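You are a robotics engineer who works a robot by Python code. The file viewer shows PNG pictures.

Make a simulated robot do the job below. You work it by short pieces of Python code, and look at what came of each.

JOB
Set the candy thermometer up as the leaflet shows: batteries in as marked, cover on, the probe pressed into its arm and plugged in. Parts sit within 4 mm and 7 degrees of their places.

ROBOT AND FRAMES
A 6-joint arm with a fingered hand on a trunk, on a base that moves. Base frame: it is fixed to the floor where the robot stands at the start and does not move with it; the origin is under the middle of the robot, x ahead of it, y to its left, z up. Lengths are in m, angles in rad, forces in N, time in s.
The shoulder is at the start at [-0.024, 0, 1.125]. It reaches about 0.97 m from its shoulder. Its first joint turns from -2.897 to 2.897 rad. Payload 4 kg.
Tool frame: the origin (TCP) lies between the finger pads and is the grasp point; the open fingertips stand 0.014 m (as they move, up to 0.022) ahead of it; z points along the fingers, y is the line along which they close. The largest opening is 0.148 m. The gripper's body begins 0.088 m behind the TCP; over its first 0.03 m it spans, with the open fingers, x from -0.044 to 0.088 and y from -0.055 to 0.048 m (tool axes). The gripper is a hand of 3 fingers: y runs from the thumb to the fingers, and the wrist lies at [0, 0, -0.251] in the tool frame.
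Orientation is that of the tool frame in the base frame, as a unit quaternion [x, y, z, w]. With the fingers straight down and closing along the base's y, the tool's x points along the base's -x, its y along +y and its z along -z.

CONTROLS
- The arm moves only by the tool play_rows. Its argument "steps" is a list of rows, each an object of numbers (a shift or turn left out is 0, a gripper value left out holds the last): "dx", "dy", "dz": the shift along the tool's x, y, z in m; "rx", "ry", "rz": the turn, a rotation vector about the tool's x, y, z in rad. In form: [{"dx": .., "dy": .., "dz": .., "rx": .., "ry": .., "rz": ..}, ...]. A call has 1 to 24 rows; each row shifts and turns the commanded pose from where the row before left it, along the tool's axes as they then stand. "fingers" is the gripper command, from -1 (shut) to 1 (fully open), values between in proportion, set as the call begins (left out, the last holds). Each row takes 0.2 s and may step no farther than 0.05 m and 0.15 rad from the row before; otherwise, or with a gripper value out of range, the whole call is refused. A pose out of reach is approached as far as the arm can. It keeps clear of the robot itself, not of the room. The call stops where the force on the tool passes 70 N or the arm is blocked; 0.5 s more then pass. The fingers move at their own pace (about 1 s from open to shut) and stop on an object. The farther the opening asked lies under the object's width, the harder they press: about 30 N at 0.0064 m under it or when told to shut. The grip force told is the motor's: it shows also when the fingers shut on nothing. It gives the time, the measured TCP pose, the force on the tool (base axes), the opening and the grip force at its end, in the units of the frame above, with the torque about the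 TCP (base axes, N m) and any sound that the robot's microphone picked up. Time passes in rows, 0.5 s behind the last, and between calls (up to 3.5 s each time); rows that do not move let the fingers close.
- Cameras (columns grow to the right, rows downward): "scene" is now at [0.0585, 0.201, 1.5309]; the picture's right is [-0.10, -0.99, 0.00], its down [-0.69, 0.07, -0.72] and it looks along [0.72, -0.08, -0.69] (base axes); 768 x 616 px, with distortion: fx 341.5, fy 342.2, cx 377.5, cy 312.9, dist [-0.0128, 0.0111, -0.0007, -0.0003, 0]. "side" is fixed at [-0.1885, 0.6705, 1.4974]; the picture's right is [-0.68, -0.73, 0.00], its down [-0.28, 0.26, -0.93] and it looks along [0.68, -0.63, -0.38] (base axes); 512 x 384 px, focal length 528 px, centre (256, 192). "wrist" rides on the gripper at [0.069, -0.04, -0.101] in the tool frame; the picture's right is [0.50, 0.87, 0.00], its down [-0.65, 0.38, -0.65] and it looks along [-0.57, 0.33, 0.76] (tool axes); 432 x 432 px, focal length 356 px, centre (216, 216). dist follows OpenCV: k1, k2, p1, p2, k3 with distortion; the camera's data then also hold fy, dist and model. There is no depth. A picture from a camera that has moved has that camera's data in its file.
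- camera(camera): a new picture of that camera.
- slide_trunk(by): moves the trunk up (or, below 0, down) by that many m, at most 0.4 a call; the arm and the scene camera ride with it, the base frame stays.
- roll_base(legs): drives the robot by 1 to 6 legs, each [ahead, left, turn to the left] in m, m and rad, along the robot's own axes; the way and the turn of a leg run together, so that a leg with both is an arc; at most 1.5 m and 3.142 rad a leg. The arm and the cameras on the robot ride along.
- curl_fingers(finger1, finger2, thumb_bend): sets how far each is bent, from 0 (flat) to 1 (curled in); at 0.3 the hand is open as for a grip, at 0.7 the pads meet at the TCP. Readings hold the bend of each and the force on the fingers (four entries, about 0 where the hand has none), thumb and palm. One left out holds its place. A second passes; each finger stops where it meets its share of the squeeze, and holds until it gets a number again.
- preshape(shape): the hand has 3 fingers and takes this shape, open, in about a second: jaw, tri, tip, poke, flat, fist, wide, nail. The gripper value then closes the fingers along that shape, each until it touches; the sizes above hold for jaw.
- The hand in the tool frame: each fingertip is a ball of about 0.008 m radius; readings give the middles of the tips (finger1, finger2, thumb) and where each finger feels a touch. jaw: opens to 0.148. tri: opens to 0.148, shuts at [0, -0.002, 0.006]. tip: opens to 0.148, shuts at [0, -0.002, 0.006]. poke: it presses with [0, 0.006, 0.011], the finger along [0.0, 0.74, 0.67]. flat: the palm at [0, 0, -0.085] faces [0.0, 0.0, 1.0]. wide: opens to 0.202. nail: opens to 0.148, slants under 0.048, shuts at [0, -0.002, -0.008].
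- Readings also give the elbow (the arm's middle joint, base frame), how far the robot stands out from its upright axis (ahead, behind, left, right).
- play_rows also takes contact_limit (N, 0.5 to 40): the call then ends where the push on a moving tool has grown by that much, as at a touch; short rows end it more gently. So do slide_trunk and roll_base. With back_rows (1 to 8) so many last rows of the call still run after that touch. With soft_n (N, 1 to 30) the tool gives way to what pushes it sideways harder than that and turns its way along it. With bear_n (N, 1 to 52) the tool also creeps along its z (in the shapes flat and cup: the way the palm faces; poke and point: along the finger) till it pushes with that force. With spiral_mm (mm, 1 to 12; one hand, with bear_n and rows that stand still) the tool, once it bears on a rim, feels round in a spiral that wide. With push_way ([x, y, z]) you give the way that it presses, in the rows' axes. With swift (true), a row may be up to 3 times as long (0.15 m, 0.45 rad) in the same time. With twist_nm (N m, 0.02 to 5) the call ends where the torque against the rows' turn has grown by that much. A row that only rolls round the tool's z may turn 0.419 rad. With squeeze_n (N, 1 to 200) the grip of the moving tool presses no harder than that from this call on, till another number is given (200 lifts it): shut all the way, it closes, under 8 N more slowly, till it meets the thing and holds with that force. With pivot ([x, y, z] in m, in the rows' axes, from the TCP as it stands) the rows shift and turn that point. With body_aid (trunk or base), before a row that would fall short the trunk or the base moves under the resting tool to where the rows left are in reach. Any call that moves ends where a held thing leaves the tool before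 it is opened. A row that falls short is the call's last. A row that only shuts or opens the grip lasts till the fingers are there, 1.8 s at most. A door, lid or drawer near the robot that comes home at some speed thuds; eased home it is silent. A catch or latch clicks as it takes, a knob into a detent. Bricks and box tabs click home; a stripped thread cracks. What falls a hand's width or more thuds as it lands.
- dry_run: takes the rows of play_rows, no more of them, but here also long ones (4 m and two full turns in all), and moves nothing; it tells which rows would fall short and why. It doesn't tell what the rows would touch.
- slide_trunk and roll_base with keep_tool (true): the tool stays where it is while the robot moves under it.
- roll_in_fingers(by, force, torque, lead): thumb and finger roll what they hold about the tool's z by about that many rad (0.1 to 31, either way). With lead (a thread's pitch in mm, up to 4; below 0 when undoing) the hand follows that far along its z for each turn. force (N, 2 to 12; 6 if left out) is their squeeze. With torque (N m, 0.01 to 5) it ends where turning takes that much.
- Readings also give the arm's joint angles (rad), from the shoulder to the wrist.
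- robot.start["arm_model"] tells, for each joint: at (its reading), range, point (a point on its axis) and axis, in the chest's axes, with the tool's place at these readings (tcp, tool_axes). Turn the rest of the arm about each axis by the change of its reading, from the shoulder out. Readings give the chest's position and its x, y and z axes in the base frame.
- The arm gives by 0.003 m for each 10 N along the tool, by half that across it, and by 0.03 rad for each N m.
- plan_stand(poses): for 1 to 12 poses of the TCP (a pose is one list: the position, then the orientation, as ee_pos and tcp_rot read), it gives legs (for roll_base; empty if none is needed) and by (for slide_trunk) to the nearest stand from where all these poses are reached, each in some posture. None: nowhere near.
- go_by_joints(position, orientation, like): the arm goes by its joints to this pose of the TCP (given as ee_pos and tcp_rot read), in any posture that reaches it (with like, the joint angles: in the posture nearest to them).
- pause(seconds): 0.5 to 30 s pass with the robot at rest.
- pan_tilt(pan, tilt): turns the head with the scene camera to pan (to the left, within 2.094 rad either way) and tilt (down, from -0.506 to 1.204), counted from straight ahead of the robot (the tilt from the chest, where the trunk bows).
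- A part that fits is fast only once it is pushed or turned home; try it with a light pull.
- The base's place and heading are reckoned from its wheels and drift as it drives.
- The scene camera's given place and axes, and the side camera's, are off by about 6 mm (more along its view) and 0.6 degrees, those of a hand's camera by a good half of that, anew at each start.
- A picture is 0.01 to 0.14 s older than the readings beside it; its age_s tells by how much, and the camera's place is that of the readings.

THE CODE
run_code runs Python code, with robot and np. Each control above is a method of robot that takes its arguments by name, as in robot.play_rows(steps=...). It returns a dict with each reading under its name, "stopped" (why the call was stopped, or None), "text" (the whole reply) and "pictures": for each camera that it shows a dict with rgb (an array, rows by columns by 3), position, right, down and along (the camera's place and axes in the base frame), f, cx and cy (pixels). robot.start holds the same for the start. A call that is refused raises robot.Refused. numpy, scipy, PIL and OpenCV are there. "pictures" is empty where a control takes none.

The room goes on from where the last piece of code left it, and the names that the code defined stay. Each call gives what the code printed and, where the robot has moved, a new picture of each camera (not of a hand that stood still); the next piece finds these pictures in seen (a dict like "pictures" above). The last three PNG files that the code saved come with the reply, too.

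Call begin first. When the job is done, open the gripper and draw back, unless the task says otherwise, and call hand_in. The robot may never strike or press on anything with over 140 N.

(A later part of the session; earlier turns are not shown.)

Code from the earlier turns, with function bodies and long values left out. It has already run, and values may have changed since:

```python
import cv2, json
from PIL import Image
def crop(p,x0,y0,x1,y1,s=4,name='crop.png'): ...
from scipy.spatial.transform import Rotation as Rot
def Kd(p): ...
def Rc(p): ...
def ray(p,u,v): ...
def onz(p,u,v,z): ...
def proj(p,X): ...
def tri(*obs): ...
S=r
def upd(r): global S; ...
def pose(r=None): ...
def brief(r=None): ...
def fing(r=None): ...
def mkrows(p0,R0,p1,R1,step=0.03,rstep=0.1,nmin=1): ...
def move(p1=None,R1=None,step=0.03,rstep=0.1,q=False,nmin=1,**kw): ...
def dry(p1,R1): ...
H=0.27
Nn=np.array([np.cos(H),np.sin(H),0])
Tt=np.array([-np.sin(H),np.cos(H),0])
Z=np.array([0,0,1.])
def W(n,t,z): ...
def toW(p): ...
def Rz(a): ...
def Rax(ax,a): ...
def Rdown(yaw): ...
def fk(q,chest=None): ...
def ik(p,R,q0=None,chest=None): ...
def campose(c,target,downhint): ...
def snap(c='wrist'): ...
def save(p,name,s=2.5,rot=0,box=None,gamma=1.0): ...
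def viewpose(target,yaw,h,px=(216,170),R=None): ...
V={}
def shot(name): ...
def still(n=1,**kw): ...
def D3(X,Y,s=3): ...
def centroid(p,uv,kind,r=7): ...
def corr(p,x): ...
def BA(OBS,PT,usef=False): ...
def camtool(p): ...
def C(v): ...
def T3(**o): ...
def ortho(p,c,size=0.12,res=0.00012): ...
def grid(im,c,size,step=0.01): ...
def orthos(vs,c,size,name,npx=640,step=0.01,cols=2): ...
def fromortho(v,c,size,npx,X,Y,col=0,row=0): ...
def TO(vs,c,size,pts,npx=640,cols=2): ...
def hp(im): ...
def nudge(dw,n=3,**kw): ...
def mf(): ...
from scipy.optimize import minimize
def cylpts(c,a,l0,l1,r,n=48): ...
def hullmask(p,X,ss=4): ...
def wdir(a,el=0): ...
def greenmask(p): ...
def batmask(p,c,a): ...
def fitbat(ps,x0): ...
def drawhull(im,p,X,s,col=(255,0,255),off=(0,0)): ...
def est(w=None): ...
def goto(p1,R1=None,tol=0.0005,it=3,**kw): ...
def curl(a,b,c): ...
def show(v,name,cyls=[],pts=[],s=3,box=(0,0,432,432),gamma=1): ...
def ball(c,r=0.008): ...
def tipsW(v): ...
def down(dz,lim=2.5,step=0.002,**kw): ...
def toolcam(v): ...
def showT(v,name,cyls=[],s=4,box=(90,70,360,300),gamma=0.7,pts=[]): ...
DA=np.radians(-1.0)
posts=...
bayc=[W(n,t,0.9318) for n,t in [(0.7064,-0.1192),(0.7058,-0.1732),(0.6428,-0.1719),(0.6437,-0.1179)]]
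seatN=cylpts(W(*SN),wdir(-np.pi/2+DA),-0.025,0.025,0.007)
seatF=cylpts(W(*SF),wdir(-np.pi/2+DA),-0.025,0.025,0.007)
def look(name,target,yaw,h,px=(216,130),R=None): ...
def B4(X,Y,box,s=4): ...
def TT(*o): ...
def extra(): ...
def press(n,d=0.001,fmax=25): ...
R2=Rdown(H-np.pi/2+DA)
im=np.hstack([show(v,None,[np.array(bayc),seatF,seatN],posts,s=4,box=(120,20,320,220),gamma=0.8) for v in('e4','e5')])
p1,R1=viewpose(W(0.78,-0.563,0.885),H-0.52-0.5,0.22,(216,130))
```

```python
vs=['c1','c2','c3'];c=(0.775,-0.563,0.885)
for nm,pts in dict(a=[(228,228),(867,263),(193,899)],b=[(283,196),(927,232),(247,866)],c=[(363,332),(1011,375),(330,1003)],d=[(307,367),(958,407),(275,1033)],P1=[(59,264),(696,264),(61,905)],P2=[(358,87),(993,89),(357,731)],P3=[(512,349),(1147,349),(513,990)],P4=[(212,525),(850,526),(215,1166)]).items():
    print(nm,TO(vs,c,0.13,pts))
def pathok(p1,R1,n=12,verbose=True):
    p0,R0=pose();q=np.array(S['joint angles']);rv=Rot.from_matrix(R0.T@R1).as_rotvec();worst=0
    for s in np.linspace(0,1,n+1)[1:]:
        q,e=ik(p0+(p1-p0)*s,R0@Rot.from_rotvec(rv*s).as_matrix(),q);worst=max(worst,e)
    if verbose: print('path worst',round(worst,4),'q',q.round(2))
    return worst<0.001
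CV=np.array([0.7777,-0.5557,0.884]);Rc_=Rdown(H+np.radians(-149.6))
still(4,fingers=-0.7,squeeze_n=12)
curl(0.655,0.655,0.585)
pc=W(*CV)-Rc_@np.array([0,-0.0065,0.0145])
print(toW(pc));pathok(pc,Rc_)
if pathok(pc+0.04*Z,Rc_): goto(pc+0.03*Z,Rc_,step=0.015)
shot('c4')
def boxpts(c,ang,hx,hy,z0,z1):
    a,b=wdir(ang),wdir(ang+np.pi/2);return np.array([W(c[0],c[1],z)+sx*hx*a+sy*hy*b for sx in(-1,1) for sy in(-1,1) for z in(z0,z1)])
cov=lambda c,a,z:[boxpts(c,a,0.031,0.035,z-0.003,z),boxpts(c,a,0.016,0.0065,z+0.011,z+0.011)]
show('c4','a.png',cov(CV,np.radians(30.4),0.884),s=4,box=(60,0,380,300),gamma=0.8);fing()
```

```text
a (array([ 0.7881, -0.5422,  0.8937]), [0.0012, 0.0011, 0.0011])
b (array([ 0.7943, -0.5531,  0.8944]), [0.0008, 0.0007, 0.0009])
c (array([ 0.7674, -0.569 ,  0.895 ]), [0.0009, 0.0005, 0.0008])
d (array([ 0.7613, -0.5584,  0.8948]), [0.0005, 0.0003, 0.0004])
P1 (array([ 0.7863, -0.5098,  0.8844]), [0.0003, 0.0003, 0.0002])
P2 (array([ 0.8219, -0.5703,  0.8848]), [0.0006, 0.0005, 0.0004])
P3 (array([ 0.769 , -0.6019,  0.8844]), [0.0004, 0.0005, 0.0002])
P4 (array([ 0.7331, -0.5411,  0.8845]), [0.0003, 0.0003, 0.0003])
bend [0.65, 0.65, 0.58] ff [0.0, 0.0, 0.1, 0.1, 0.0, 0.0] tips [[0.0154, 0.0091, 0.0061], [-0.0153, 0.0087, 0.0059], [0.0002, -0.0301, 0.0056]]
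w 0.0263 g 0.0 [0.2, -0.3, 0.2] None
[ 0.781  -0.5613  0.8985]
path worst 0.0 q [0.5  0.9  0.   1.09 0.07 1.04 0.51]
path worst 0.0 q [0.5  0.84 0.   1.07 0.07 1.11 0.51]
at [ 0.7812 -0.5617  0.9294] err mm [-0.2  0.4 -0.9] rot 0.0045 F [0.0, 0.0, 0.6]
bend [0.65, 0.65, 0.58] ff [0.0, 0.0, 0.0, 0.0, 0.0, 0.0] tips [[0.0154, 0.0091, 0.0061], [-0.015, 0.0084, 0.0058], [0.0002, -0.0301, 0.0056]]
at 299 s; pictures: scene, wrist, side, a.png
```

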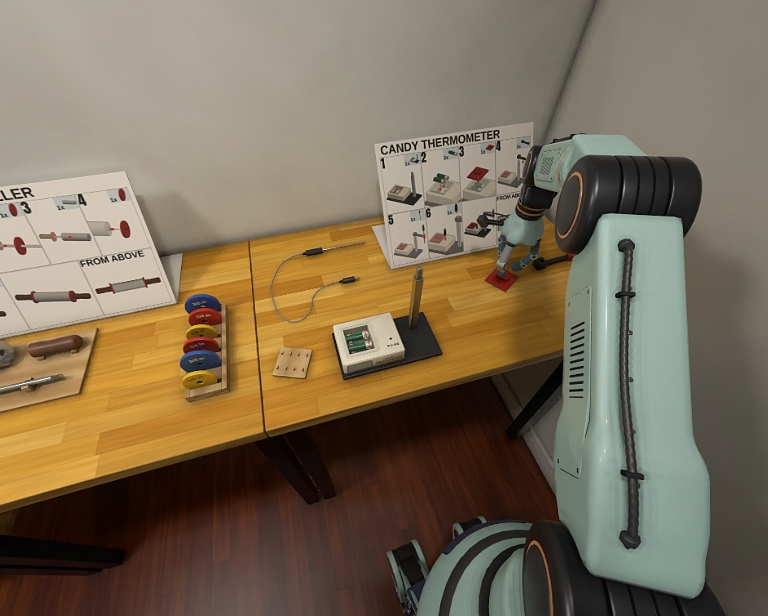

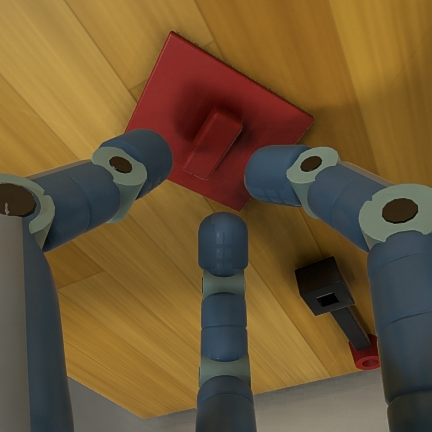

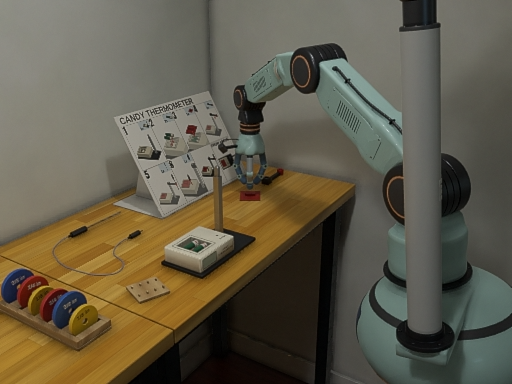

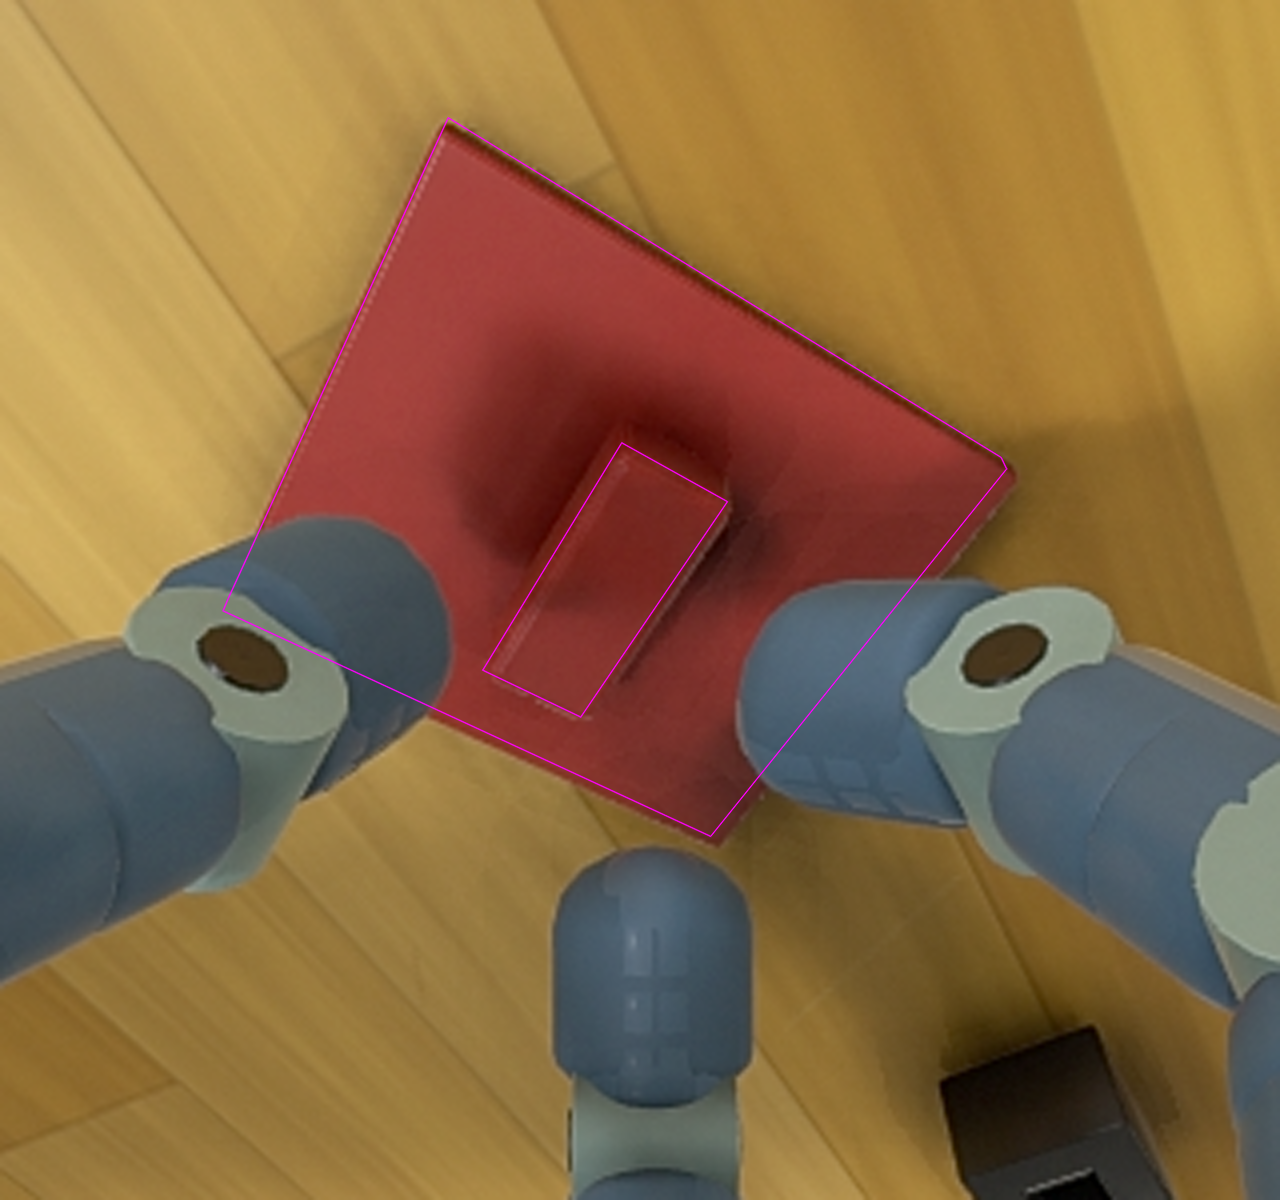

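```python
down(0.022,step=0.002,lim=3)
down(0.012,step=0.001,lim=2);fing();print(S.get('touch'))
nudge([0,0,0.0005],1)
curl(0.69,0.69,0.675);still(4);fing();print(S.get('touch'),mf())
shot('c5');show('c5','a.png',cov(CV,np.radians(30.4),0.884),s=4,box=(60,0,380,300),gamma=0.8);
```

```text
down -> [ 0.7806 -0.5623  0.9068] F [-0.32  0.24  0.02] M [-0.02, -0.01, 0.01] stop None []
down -> [ 0.7815 -0.5625  0.8994] F [-0.29 -0.23  0.36] M [0.04, 0.01, -0.02] stop stopped in row 10: the force on the tool changed by as much  []
bend [0.65, 0.65, 0.58] ff [0.1, 0.1, 0.0, 0.0, 0.2, 0.1] tips [[0.0154, 0.0091, 0.0061], [-0.0142, 0.0078, 0.0061], [0.0002, -0.0301, 0.0056]]
None
bend [0.68, 0.68, 0.66] ff [5.4, 5.0, 0.0, 0.1, 11.9, 0.1] tips [[0.0083, 0.007, 0.0064], [-0.0086, 0.0074, 0.0075], [-0.0004, -0.0176, 0.0084]]
w 0.0115 g 11.1 [-0.7, -0.2, 3.1] None
bend [0.68, 0.68, 0.66] ff [5.8, 5.1, 0.0, 0.0, 11.6, 0.0] tips [[0.0083, 0.007, 0.0064], [-0.0081, 0.0066, 0.0071], [-0.0004, -0.0176, 0.0084]]
[[0.009, 0.001, 0.0072], [-0.0093, 0.0011, 0.0067], [-0.0006, -0.0127, 0.0082]] [-0.46  0.51  2.65]
at 309 s; pictures: scene, wrist, side, a.png
```

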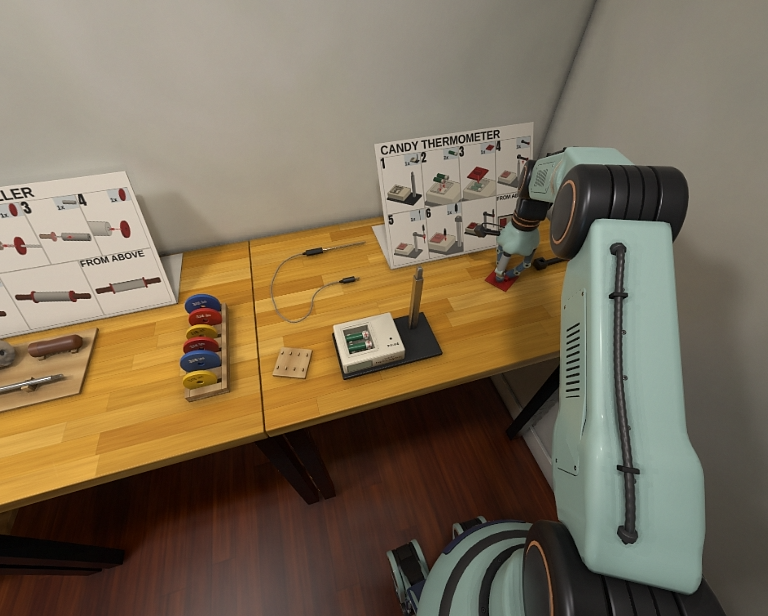

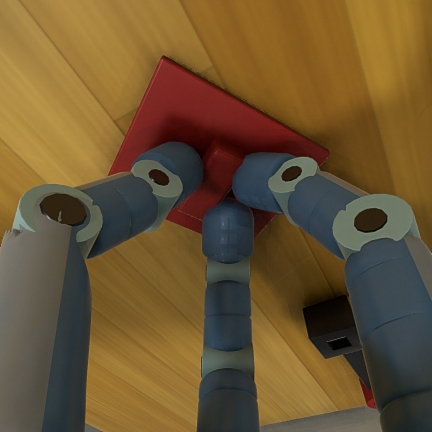

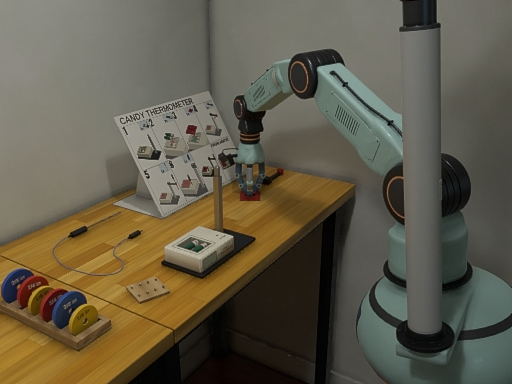

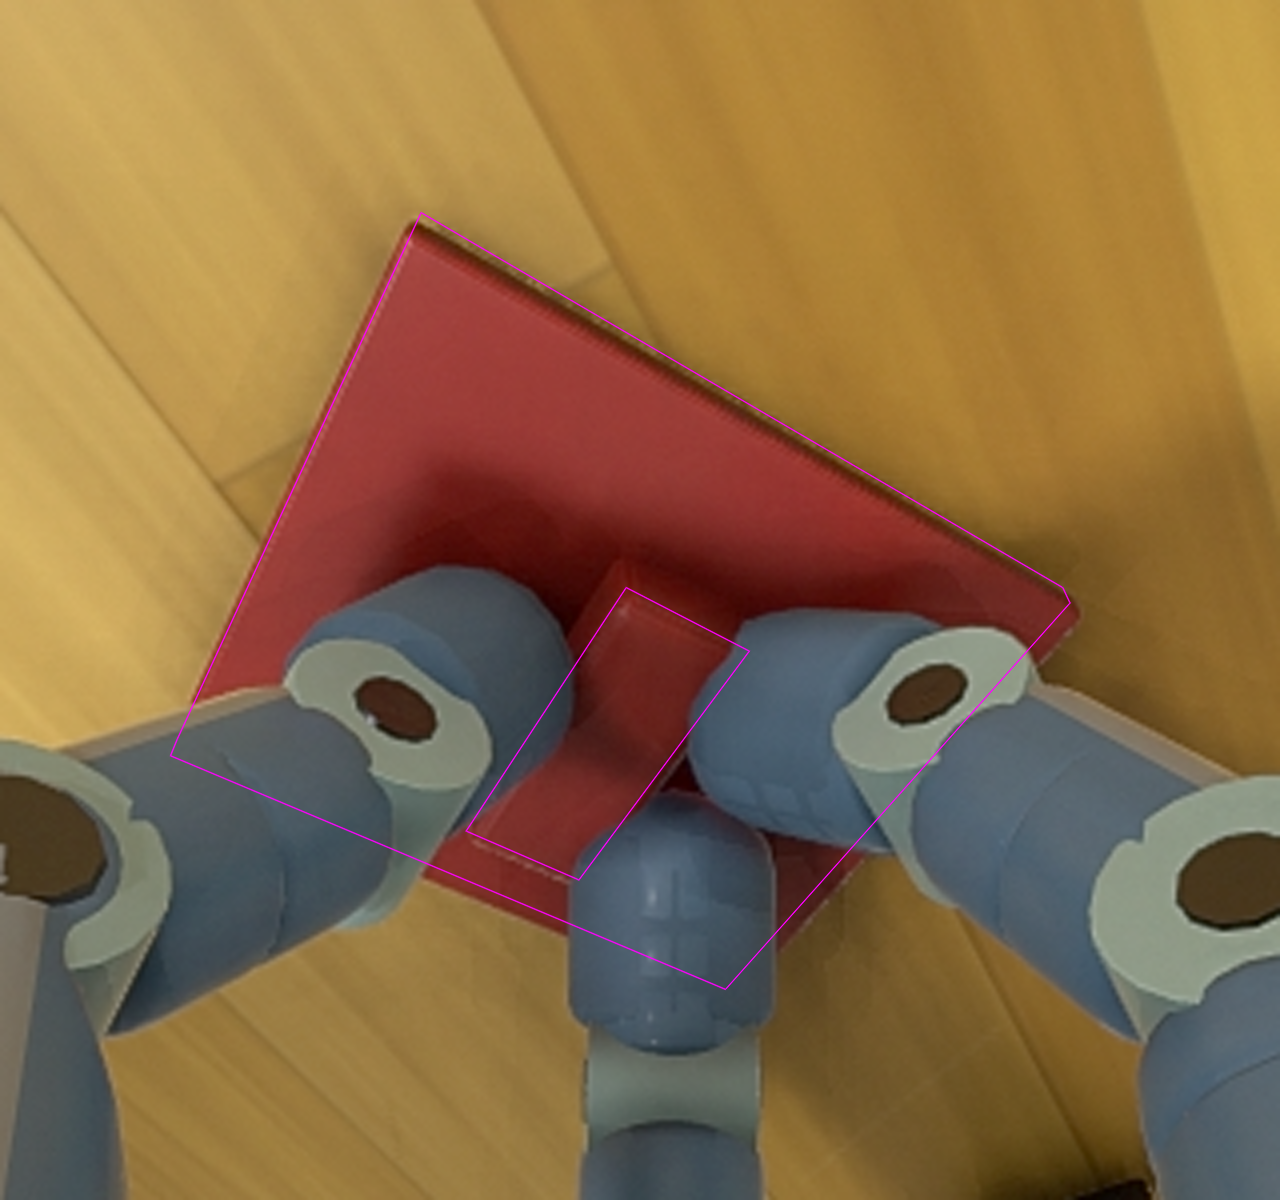

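```python
down(-0.02,lim=12,step=0.003);fing()
r=move(W(0.74,-0.54,1.0),step=0.015,q=True)
if not S['stopped']: move(W(0.68,-0.46,1.125),R2,step=0.02,q=True)
if not S['stopped']: move(W(0.66,-0.14,1.125),step=0.02,q=True)
if not S['stopped']: move(W(0.68,-0.145,0.99),step=0.02,q=True)
brief();fing()
shot('c6')
def boxT(c,hx,hy,z0,z1,R=np.eye(3)): return np.array([np.array(c)+R@np.array([sx*hx,sy*hy,z]) for sx in(-1,1) for sy in(-1,1) for z in(z0,z1)])
showT('c6','a.png',[boxT([-0.001,-0.0058,0.0155],0.031,0.035,0,0.003),boxT([-0.001,-0.0058,0.0155],0.016,0.0065,-0.011,-0.011)],s=5,box=(80,30,360,270));
```

```text
down -> [ 0.7812 -0.5615  0.9197] F [ 0.01 -0.03 -0.01] M [0.0, 0.02, -0.02] stop None []
bend [0.67, 0.68, 0.67] ff [5.5, 5.0, 0.0, 0.1, 11.0, 0.1] tips [[0.0083, 0.007, 0.0064], [-0.0081, 0.0066, 0.0071], [-0.0004, -0.0176, 0.0084]]
t 321.2 p [0.6961 0.0404 0.9913] z [ 0.004  0.005 -1.   ] y [0.97  0.244 0.005] F [-0.2, 0.1, 0.3] M [-0.01, -0.02, -0.02] w 0.0114 g 11.1 stop None q [-0.223, 0.34, 0.0, 1.824, -0.037, 0.843, 0.269]
    touch: [[0.0094, 0.0011, 0.0067], [-0.0091, 0.0018, 0.0067], [0.0005, -0.0128, 0.0085]] | joints allow a turn about the tool's z of: [2.618, -3.142]
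bend [0.67, 0.68, 0.67] ff [5.5, 5.2, 0.0, 0.0, 10.8, 0.0] tips [[0.0083, 0.007, 0.0064], [-0.0081, 0.0066, 0.0071], [-0.0004, -0.0176, 0.0084]]
at 321 s; pictures: scene, wrist, side, a.png
```

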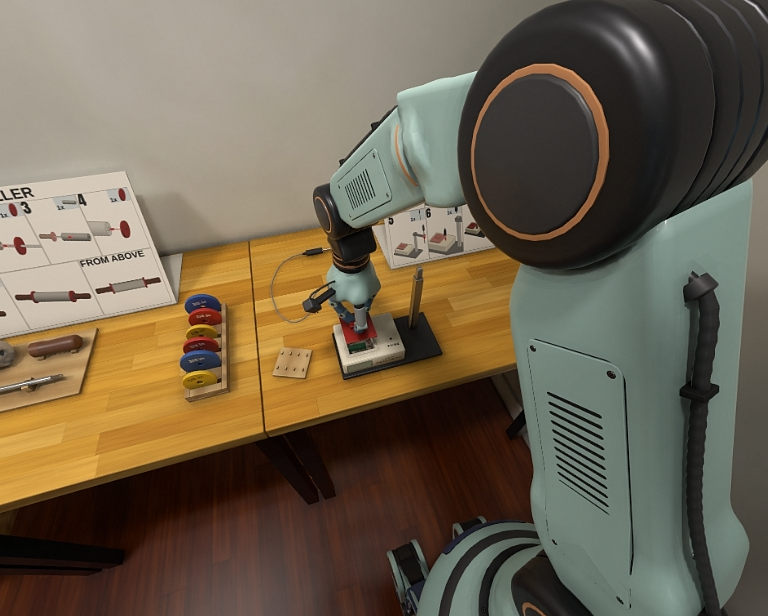

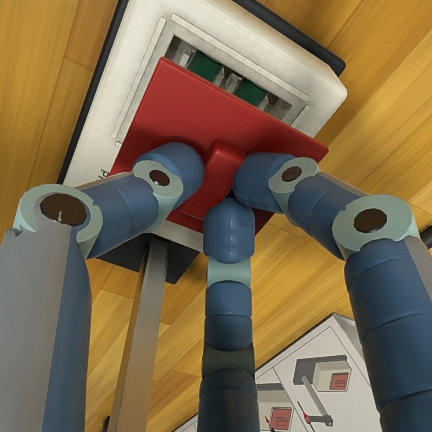

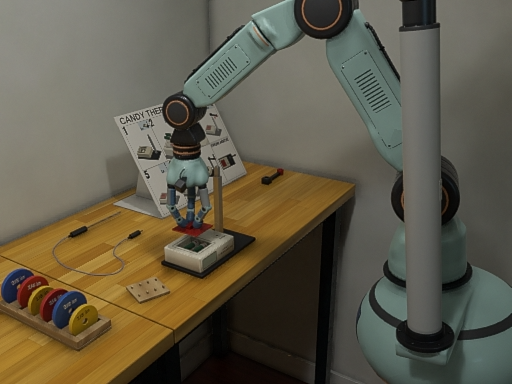

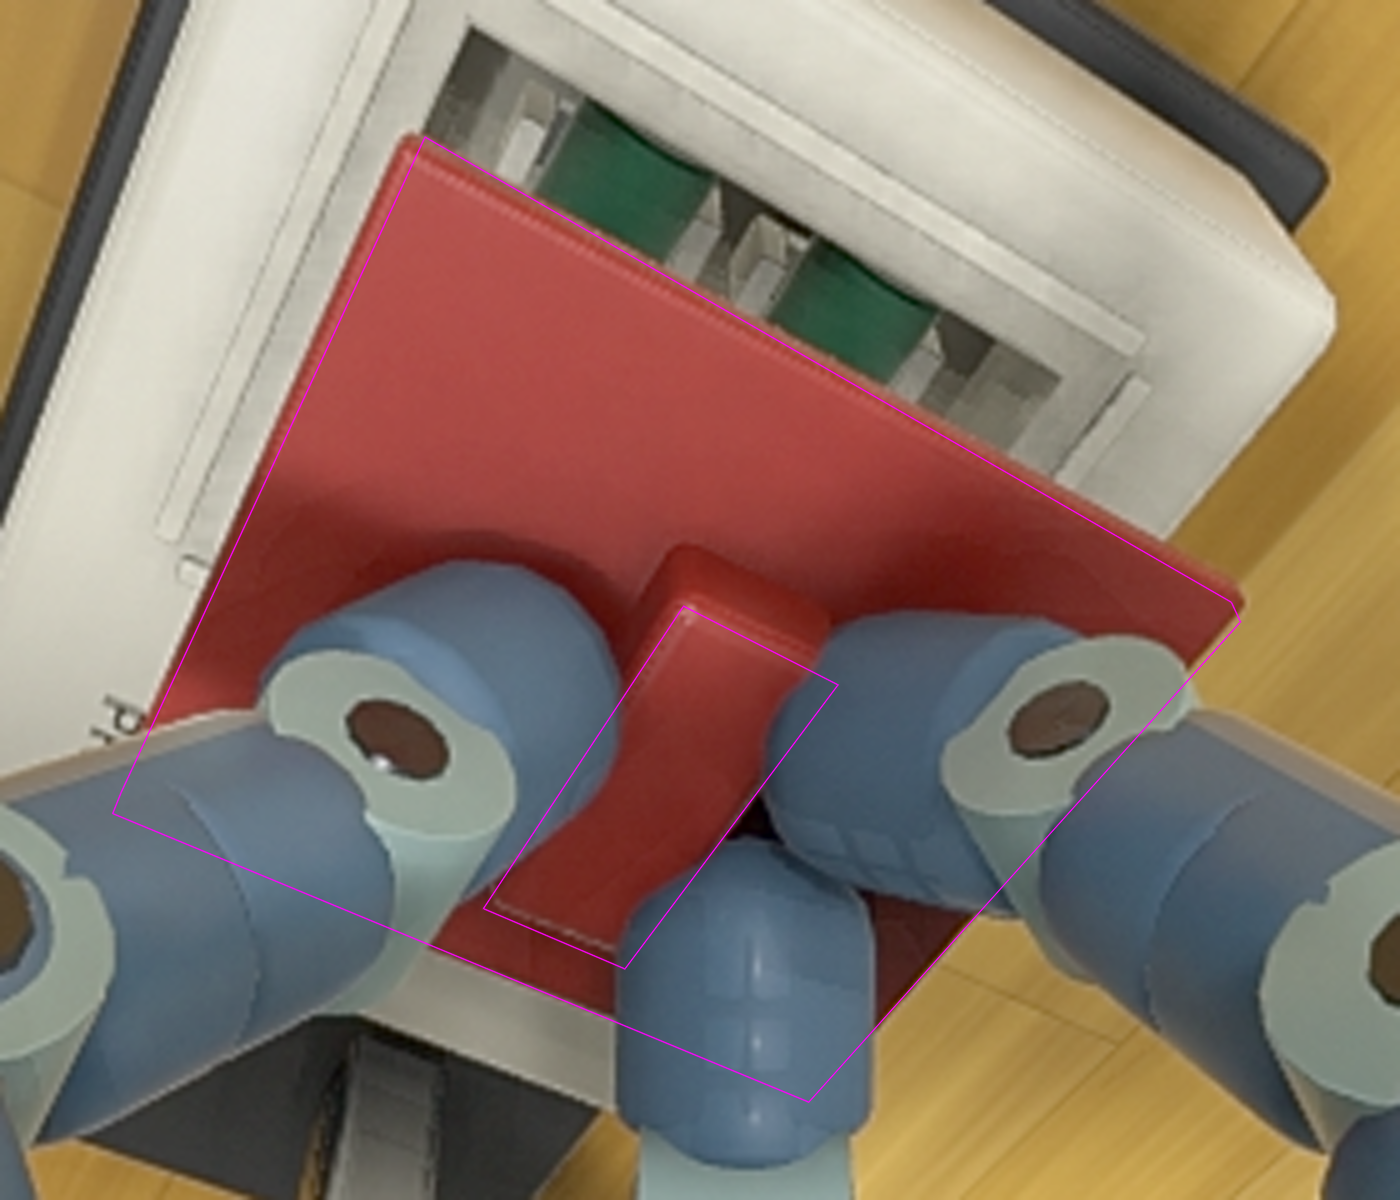

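```python
def redmask(p):
    im=p['rgb'].astype(float);s=im.sum(2)+20
    return np.clip(((im[...,0]-im[...,1])/s-0.12)/0.1,0,1)*np.clip((0.12-(im[...,1]-im[...,2])/s)/0.05,0,1)
p=toolcam('c6');rm=redmask(p)
im=p['rgb'].astype(float);occ=((im[...,2]>im[...,0]-3)&(np.mgrid[:432,:432][0]>135)).astype(np.uint8);occ=cv2.dilate(occ,np.ones((5,5)))>0
def cm(x): return hullmask(p,boxT([x[0]/1000,x[1]/1000,x[3]/1000],0.031,0.0352,0,0.003,Rz(x[2]/50)))
x=np.array([-0.3,-6.2,0,15.5]);ro=(cv2.dilate(cm(x),np.ones((11,11)))>0)&(cv2.erode(cm(x),np.ones((11,11)))<1)&~occ
s=minimize(lambda x:(((cm(x)-rm)**2)*ro).sum(),x,method='Nelder-Mead',options=dict(initial_simplex=np.vstack([x,x+np.eye(4)]),xatol=0.02,fatol=0.1));print(s.x,s.fun)
ct=np.array([s.x[0],s.x[1],s.x[3]])/1000;cyaw=s.x[2]/50
BC=np.array([0.6743,-0.1453,0.9313])
R3=R2@Rz(-cyaw)
pt=W(*BC)-R3@(ct+[0,0,0.003]);print(toW(pt))
goto(pt+0.007*Z,R3,step=0.01,it=4)
shot('c7')
ribs=[boxpts(BC,DA,0.0362,0.0318,0.9333,0.9333),boxpts(BC,DA,0.0392,0.0348,0.9333,0.9333)]
show('c7','a.png',ribs,s=5,box=(80,20,370,270),gamma=0.8);
```

```text
[-0.5473 -6.4285 -0.98   16.0999] 252.09138249420548
[ 0.6807 -0.145   0.9504]
at [ 0.6802 -0.1454  0.9585] err mm [ 0.6  0.4 -1.1] rot 0.0064 F [0.7, 0.4, -0.4]
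at 325 s; pictures: scene, wrist, side, a.png
```

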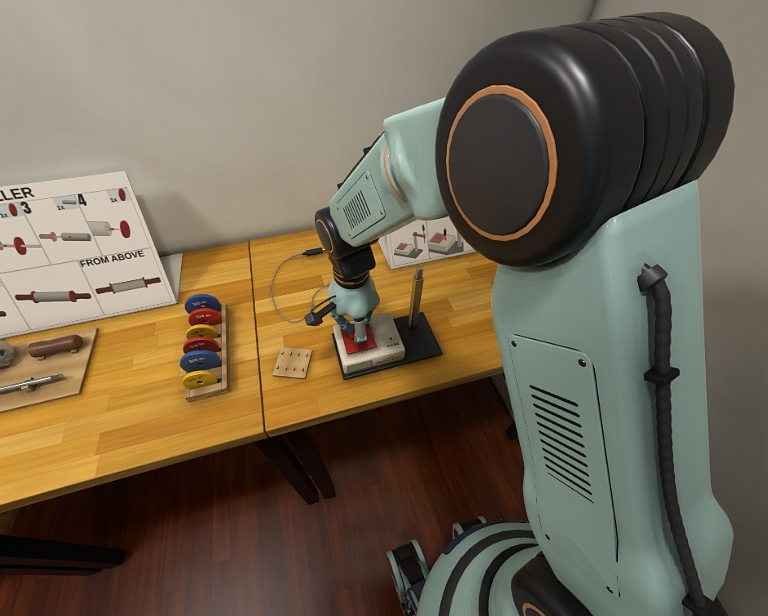

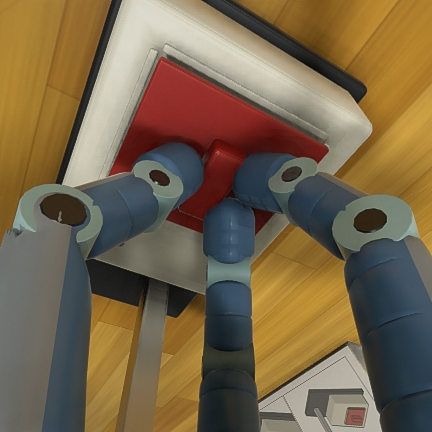

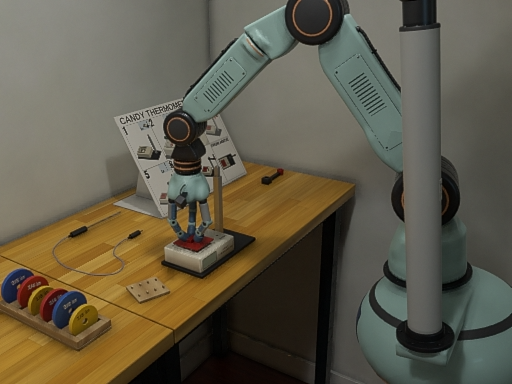

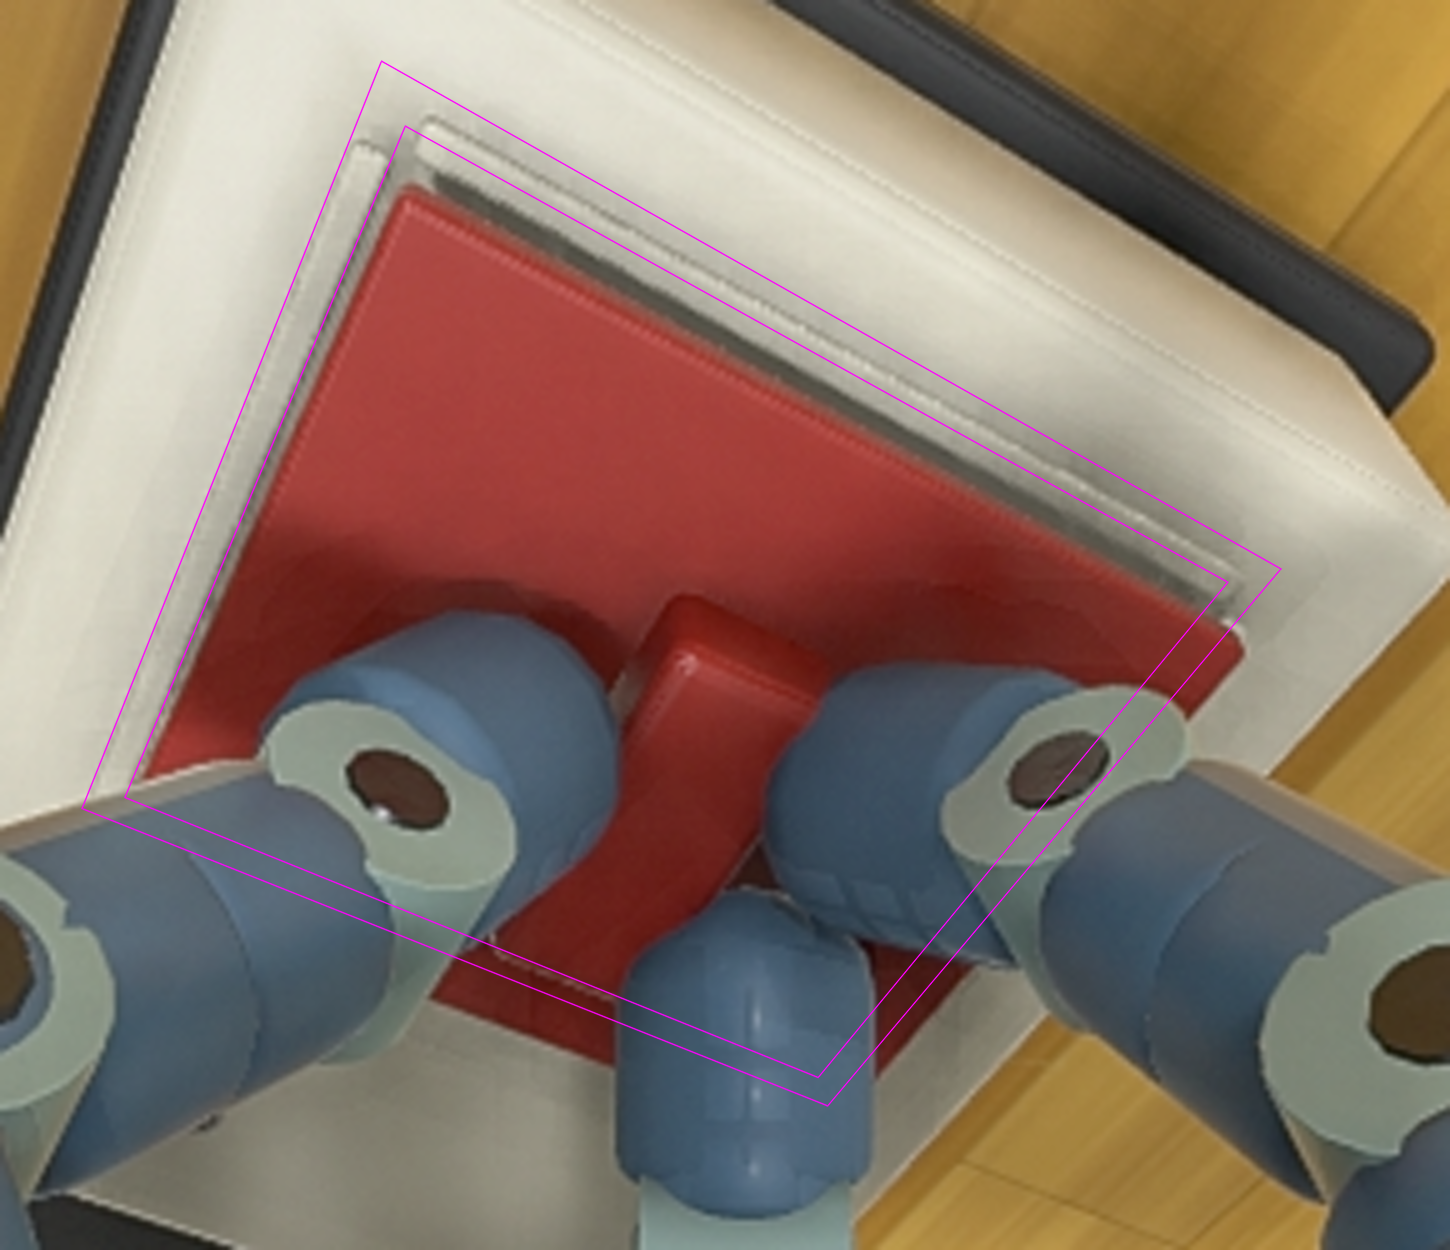

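```python
p=C('c7');pp,RR=camtool(V['c7']);zc=(pp+RR@ct)[2];print('cover',toW(pp+RR@ct))
f=lambda X,Y,z:toW(onz(p,*B4(X,Y,(80,20),5),z))
print('rib +t inner',f(417,155,0.9333),f(1226,602,0.9333))
print('cover +t edge (bottom)',f(418,185,zc-0.003),f(1232,629,zc-0.003))
print('rib near inner',f(386,162,0.9333),f(131,780,0.9333))
print('cover near edge',f(398,196,zc-0.003),f(146,775,zc-0.003))
```

```text
cover [ 0.6743 -0.1456  0.9429]
rib +t inner [ 0.6401 -0.1143  0.9333] [ 0.7121 -0.1156  0.9333]
cover +t edge (bottom) [ 0.6408 -0.1139  0.9399] [ 0.7103 -0.1152  0.9399]
rib near inner [ 0.6384 -0.1157  0.9333] [ 0.6375 -0.1744  0.9333]
cover near edge [ 0.6399 -0.1152  0.9399] [ 0.6386 -0.1682  0.9399]
at 325 s; pictures: none, as the robot has not moved
```

```python
nudge(-0.0011*Tt-0.0003*Nn,2)
down(0.012,step=0.001,lim=2);fing()
shot('c8');show('c8','a.png',s=5,box=(80,20,370,270),gamma=0.8);
```

```text
down -> [ 0.6803 -0.1463  0.9512] F [-0.15 -0.24  0.73] M [0.03, 0.0, 0.01] stop stopped in row 10: the force on the tool changed by as much  ['heard: snap']
bend [0.68, 0.68, 0.66] ff [5.8, 5.1, 0.0, 0.1, 11.0, 0.0] tips [[0.0083, 0.007, 0.0064], [-0.0084, 0.007, 0.0074], [-0.0004, -0.0176, 0.0084]]
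at 328 s; pictures: scene, wrist, side, a.png
```

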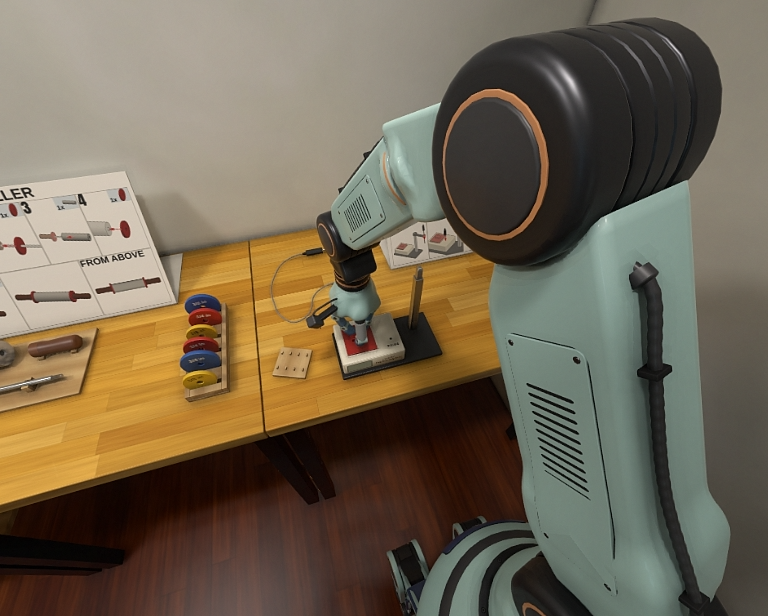

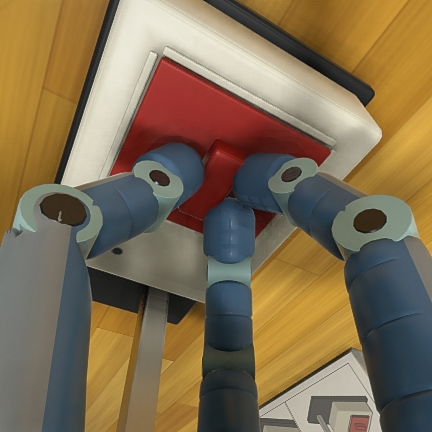

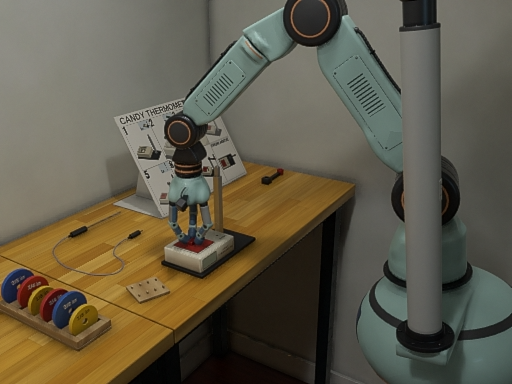

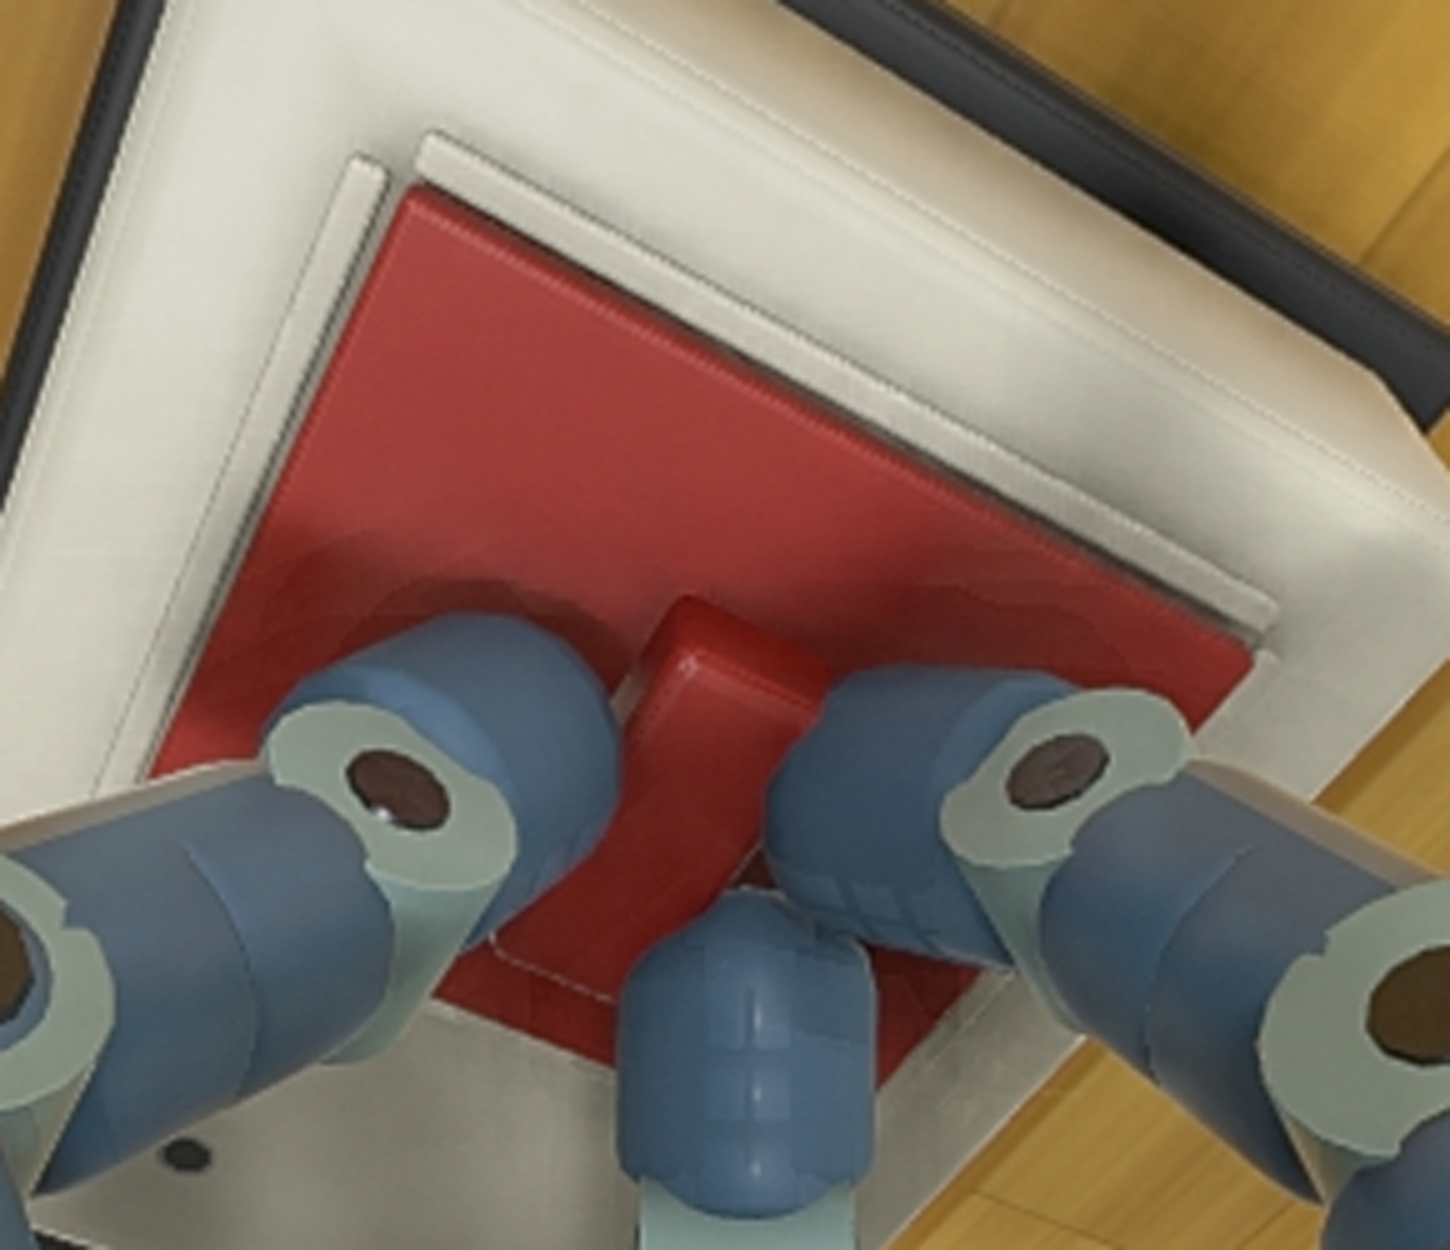

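```python
press(8,fmax=11)
nudge([0,0,0.003],2);print(mf())
still(5,fingers=-0.5);fing()
down(-0.04,lim=10,step=0.005)
if not S['stopped'] and est()[0][2]>0.98:
    move(W(0.68,-0.12,1.0),q=True);upd(robot.preshape(shape='tip'))
    look('e6',(0.675,-0.135,0.93),H-0.52-1.57,0.19,px=(216,110))
    look('e7',(0.675,-0.14,0.93),H-0.52,0.19,px=(216,110))
    im=np.hstack([show(v,None,s=4,box=(110,20,330,220),gamma=0.8) for v in('e6','e7')]);Image.fromarray(im).save('a.png')
```

```text
0 [ 0.6802 -0.1463  0.9511] [-0.56  0.2   2.07] [0.03, -0.02, 0.01] [0.0064, 0.0074, 0.0084] []
1 [ 0.6802 -0.1465  0.9507] [-1.56  0.37  7.73] [-0.02, 0.12, 0.03] [0.0064, 0.0067, 0.0084] []
2 [ 0.6816 -0.1464  0.9508] [0.23 0.33 7.38] [0.01, 0.14, -0.01] [0.0063, 0.0057, 0.0084] []
3 [ 0.6812 -0.1464  0.9506] [ 2.05  1.95 10.36] [-0.01, 0.14, -0.01] [0.0063, 0.0054, 0.0063] []
4 [ 0.6814 -0.1464  0.9507] [ 0.13  0.53 12.77] [0.01, 0.17, 0.01] [0.0063, 0.006, 0.0068] []
[0.29 3.01 6.33]
bend [0.68, 0.69, 0.61] ff [0.3, 0.5, 0.1, 0.1, 0.1, 0.1] tips [[0.0124, 0.0078, 0.0017], [-0.0115, 0.0072, 0.0018], [0.0, -0.0211, 0.0033]]
down -> [ 0.6797 -0.1468  0.9888] F [ 0.19  0.06 -0.14] M [0.01, 0.03, -0.03] stop None []
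at 345 s; pictures: scene, wrist, side, a.png
```

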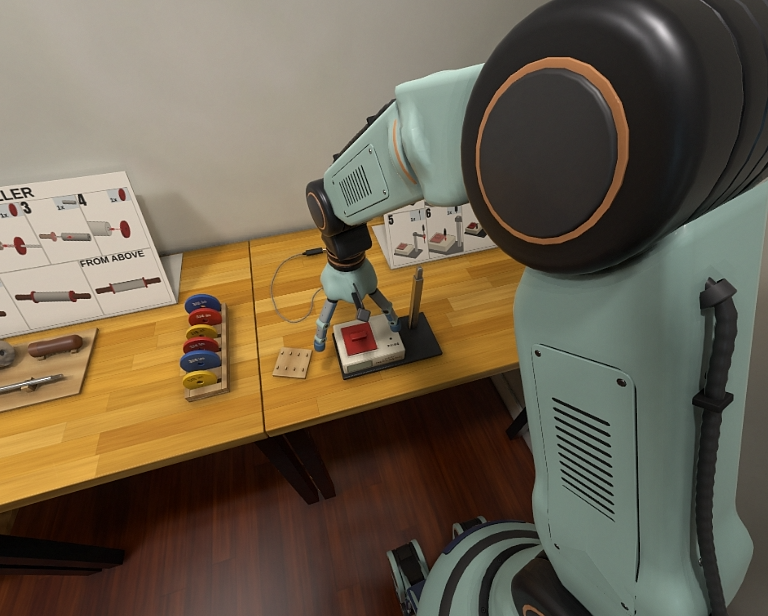

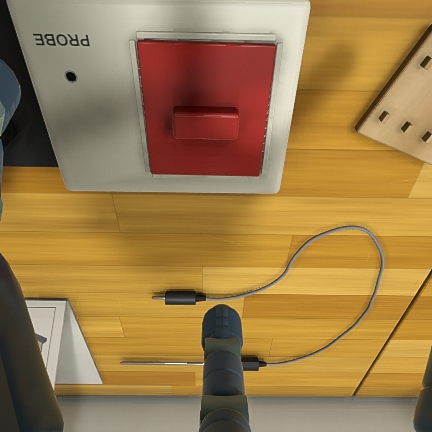

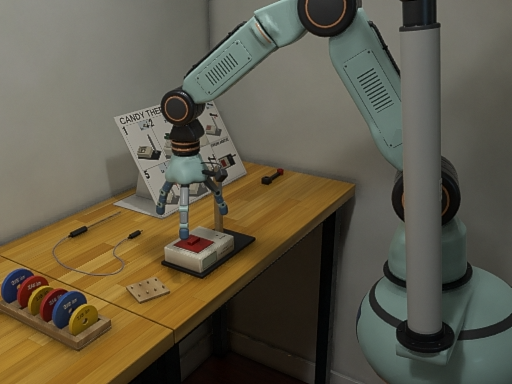

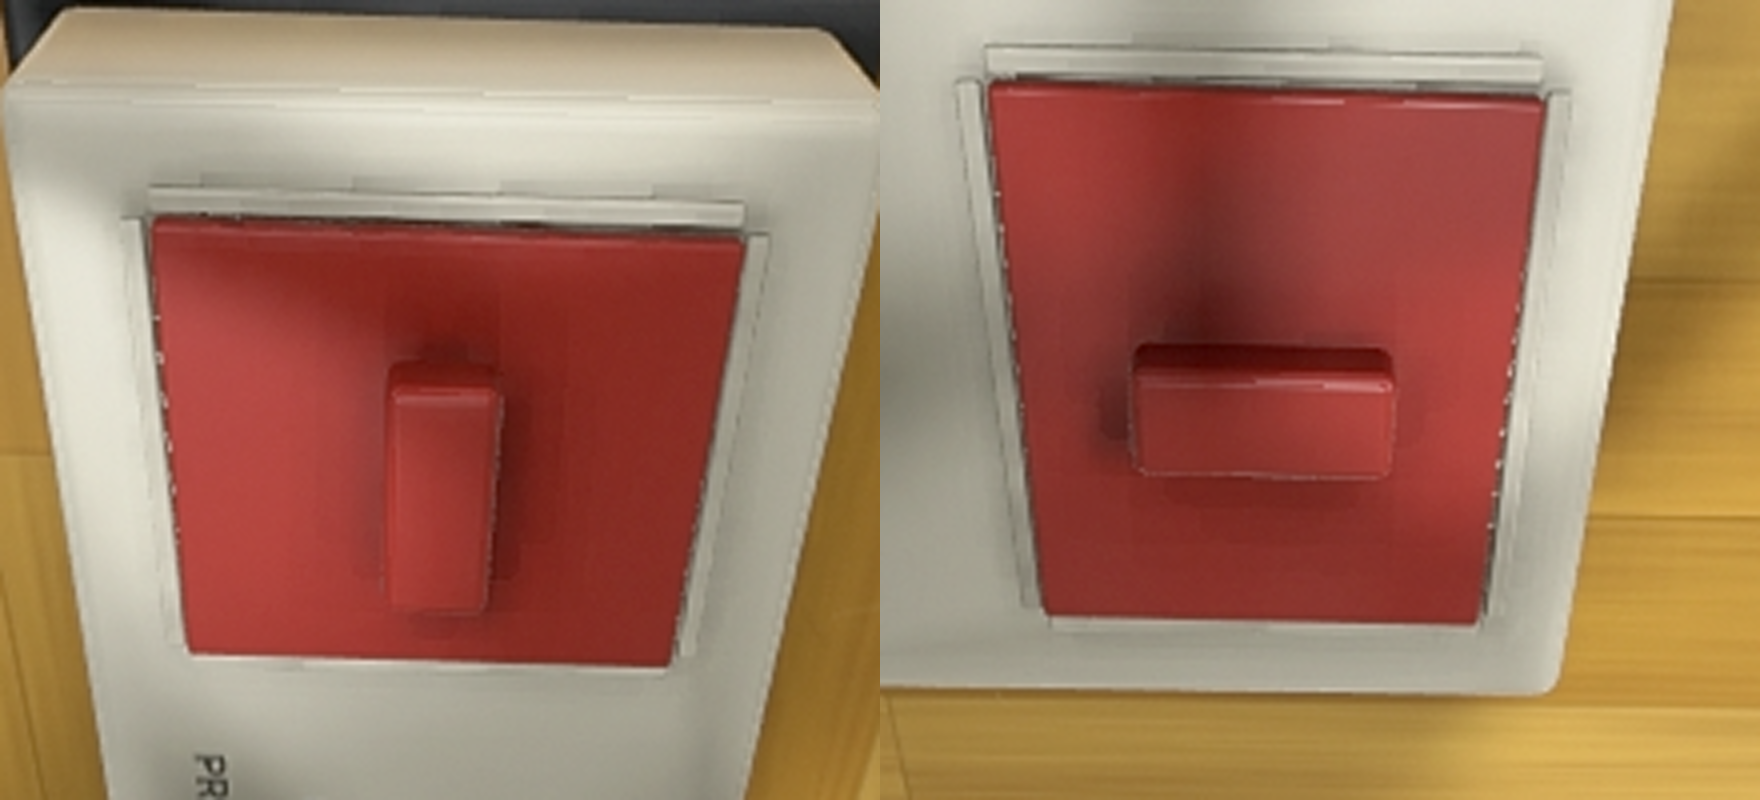

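```python
move(W(0.72,-0.12,1.04),q=True)
look('p1',(0.95,-0.14,0.887),H-0.52,0.30,px=(216,230));brief()
look('p2',(0.89,-0.175,0.887),H-0.52-0.7,0.19,px=(216,170));brief()
save(V['p1'],'a.png',3,2);save(V['p2'],'b.png',3,2)
print('table front edge',toW(onz(C('d3'),*D3(0,432),0.881)),toW(onz(C('d3'),*D3(1290,578),0.881)))
print('table back edge',toW(onz(C('d1'),*D3(250,60),0.881)))
print('table right edge',toW(onz(C('c1'),*D3(890,127),0.881)),toW(onz(C('c1'),*D3(1180,323),0.881)))
print(S['stands out'])
```

```text
t 348.2 p [0.8311 0.0845 1.0051] z [ 0.006 -0.001 -1.   ] y [0.244 0.97  0.001] F [-0.3, 0.2, 0.8] M [-0.03, 0.02, -0.02] w 0.1474 g 0.0 stop None q [-0.185, 0.674, 0.0, 1.175, -0.03, 1.159, -0.859]
    mean force: [-0.23, -0.39, -0.05] | joints allow a turn about the tool's z of: [3.84, -2.094]
t 350.8 p [0.8831 0.0786 0.9467] z [ 0.001  0.002 -1.   ] y [0.813 0.582 0.002] F [0.7, 0.2, 0.5] M [0.01, 0.01, 0.02] w 0.1474 g 0.1 stop None q [-0.138, 0.89, 0.0, 0.925, -0.017, 1.194, -0.204]
    mean force: [-0.22, 0.35, 0.05] | joints allow a turn about the tool's z of: [3.142, -2.793]
table front edge [ 0.5522 -0.3662  0.881 ] [0.5577 0.033  0.881 ]
table back edge [1.1366 0.0607 0.881 ]
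table right edge [ 1.0524 -0.8288  0.881 ] [ 0.8852 -0.8255  0.881 ]
[0.719, 0.278, 0.352, 0.26]
at 351 s; pictures: scene, wrist, side, a.png, b.png
```

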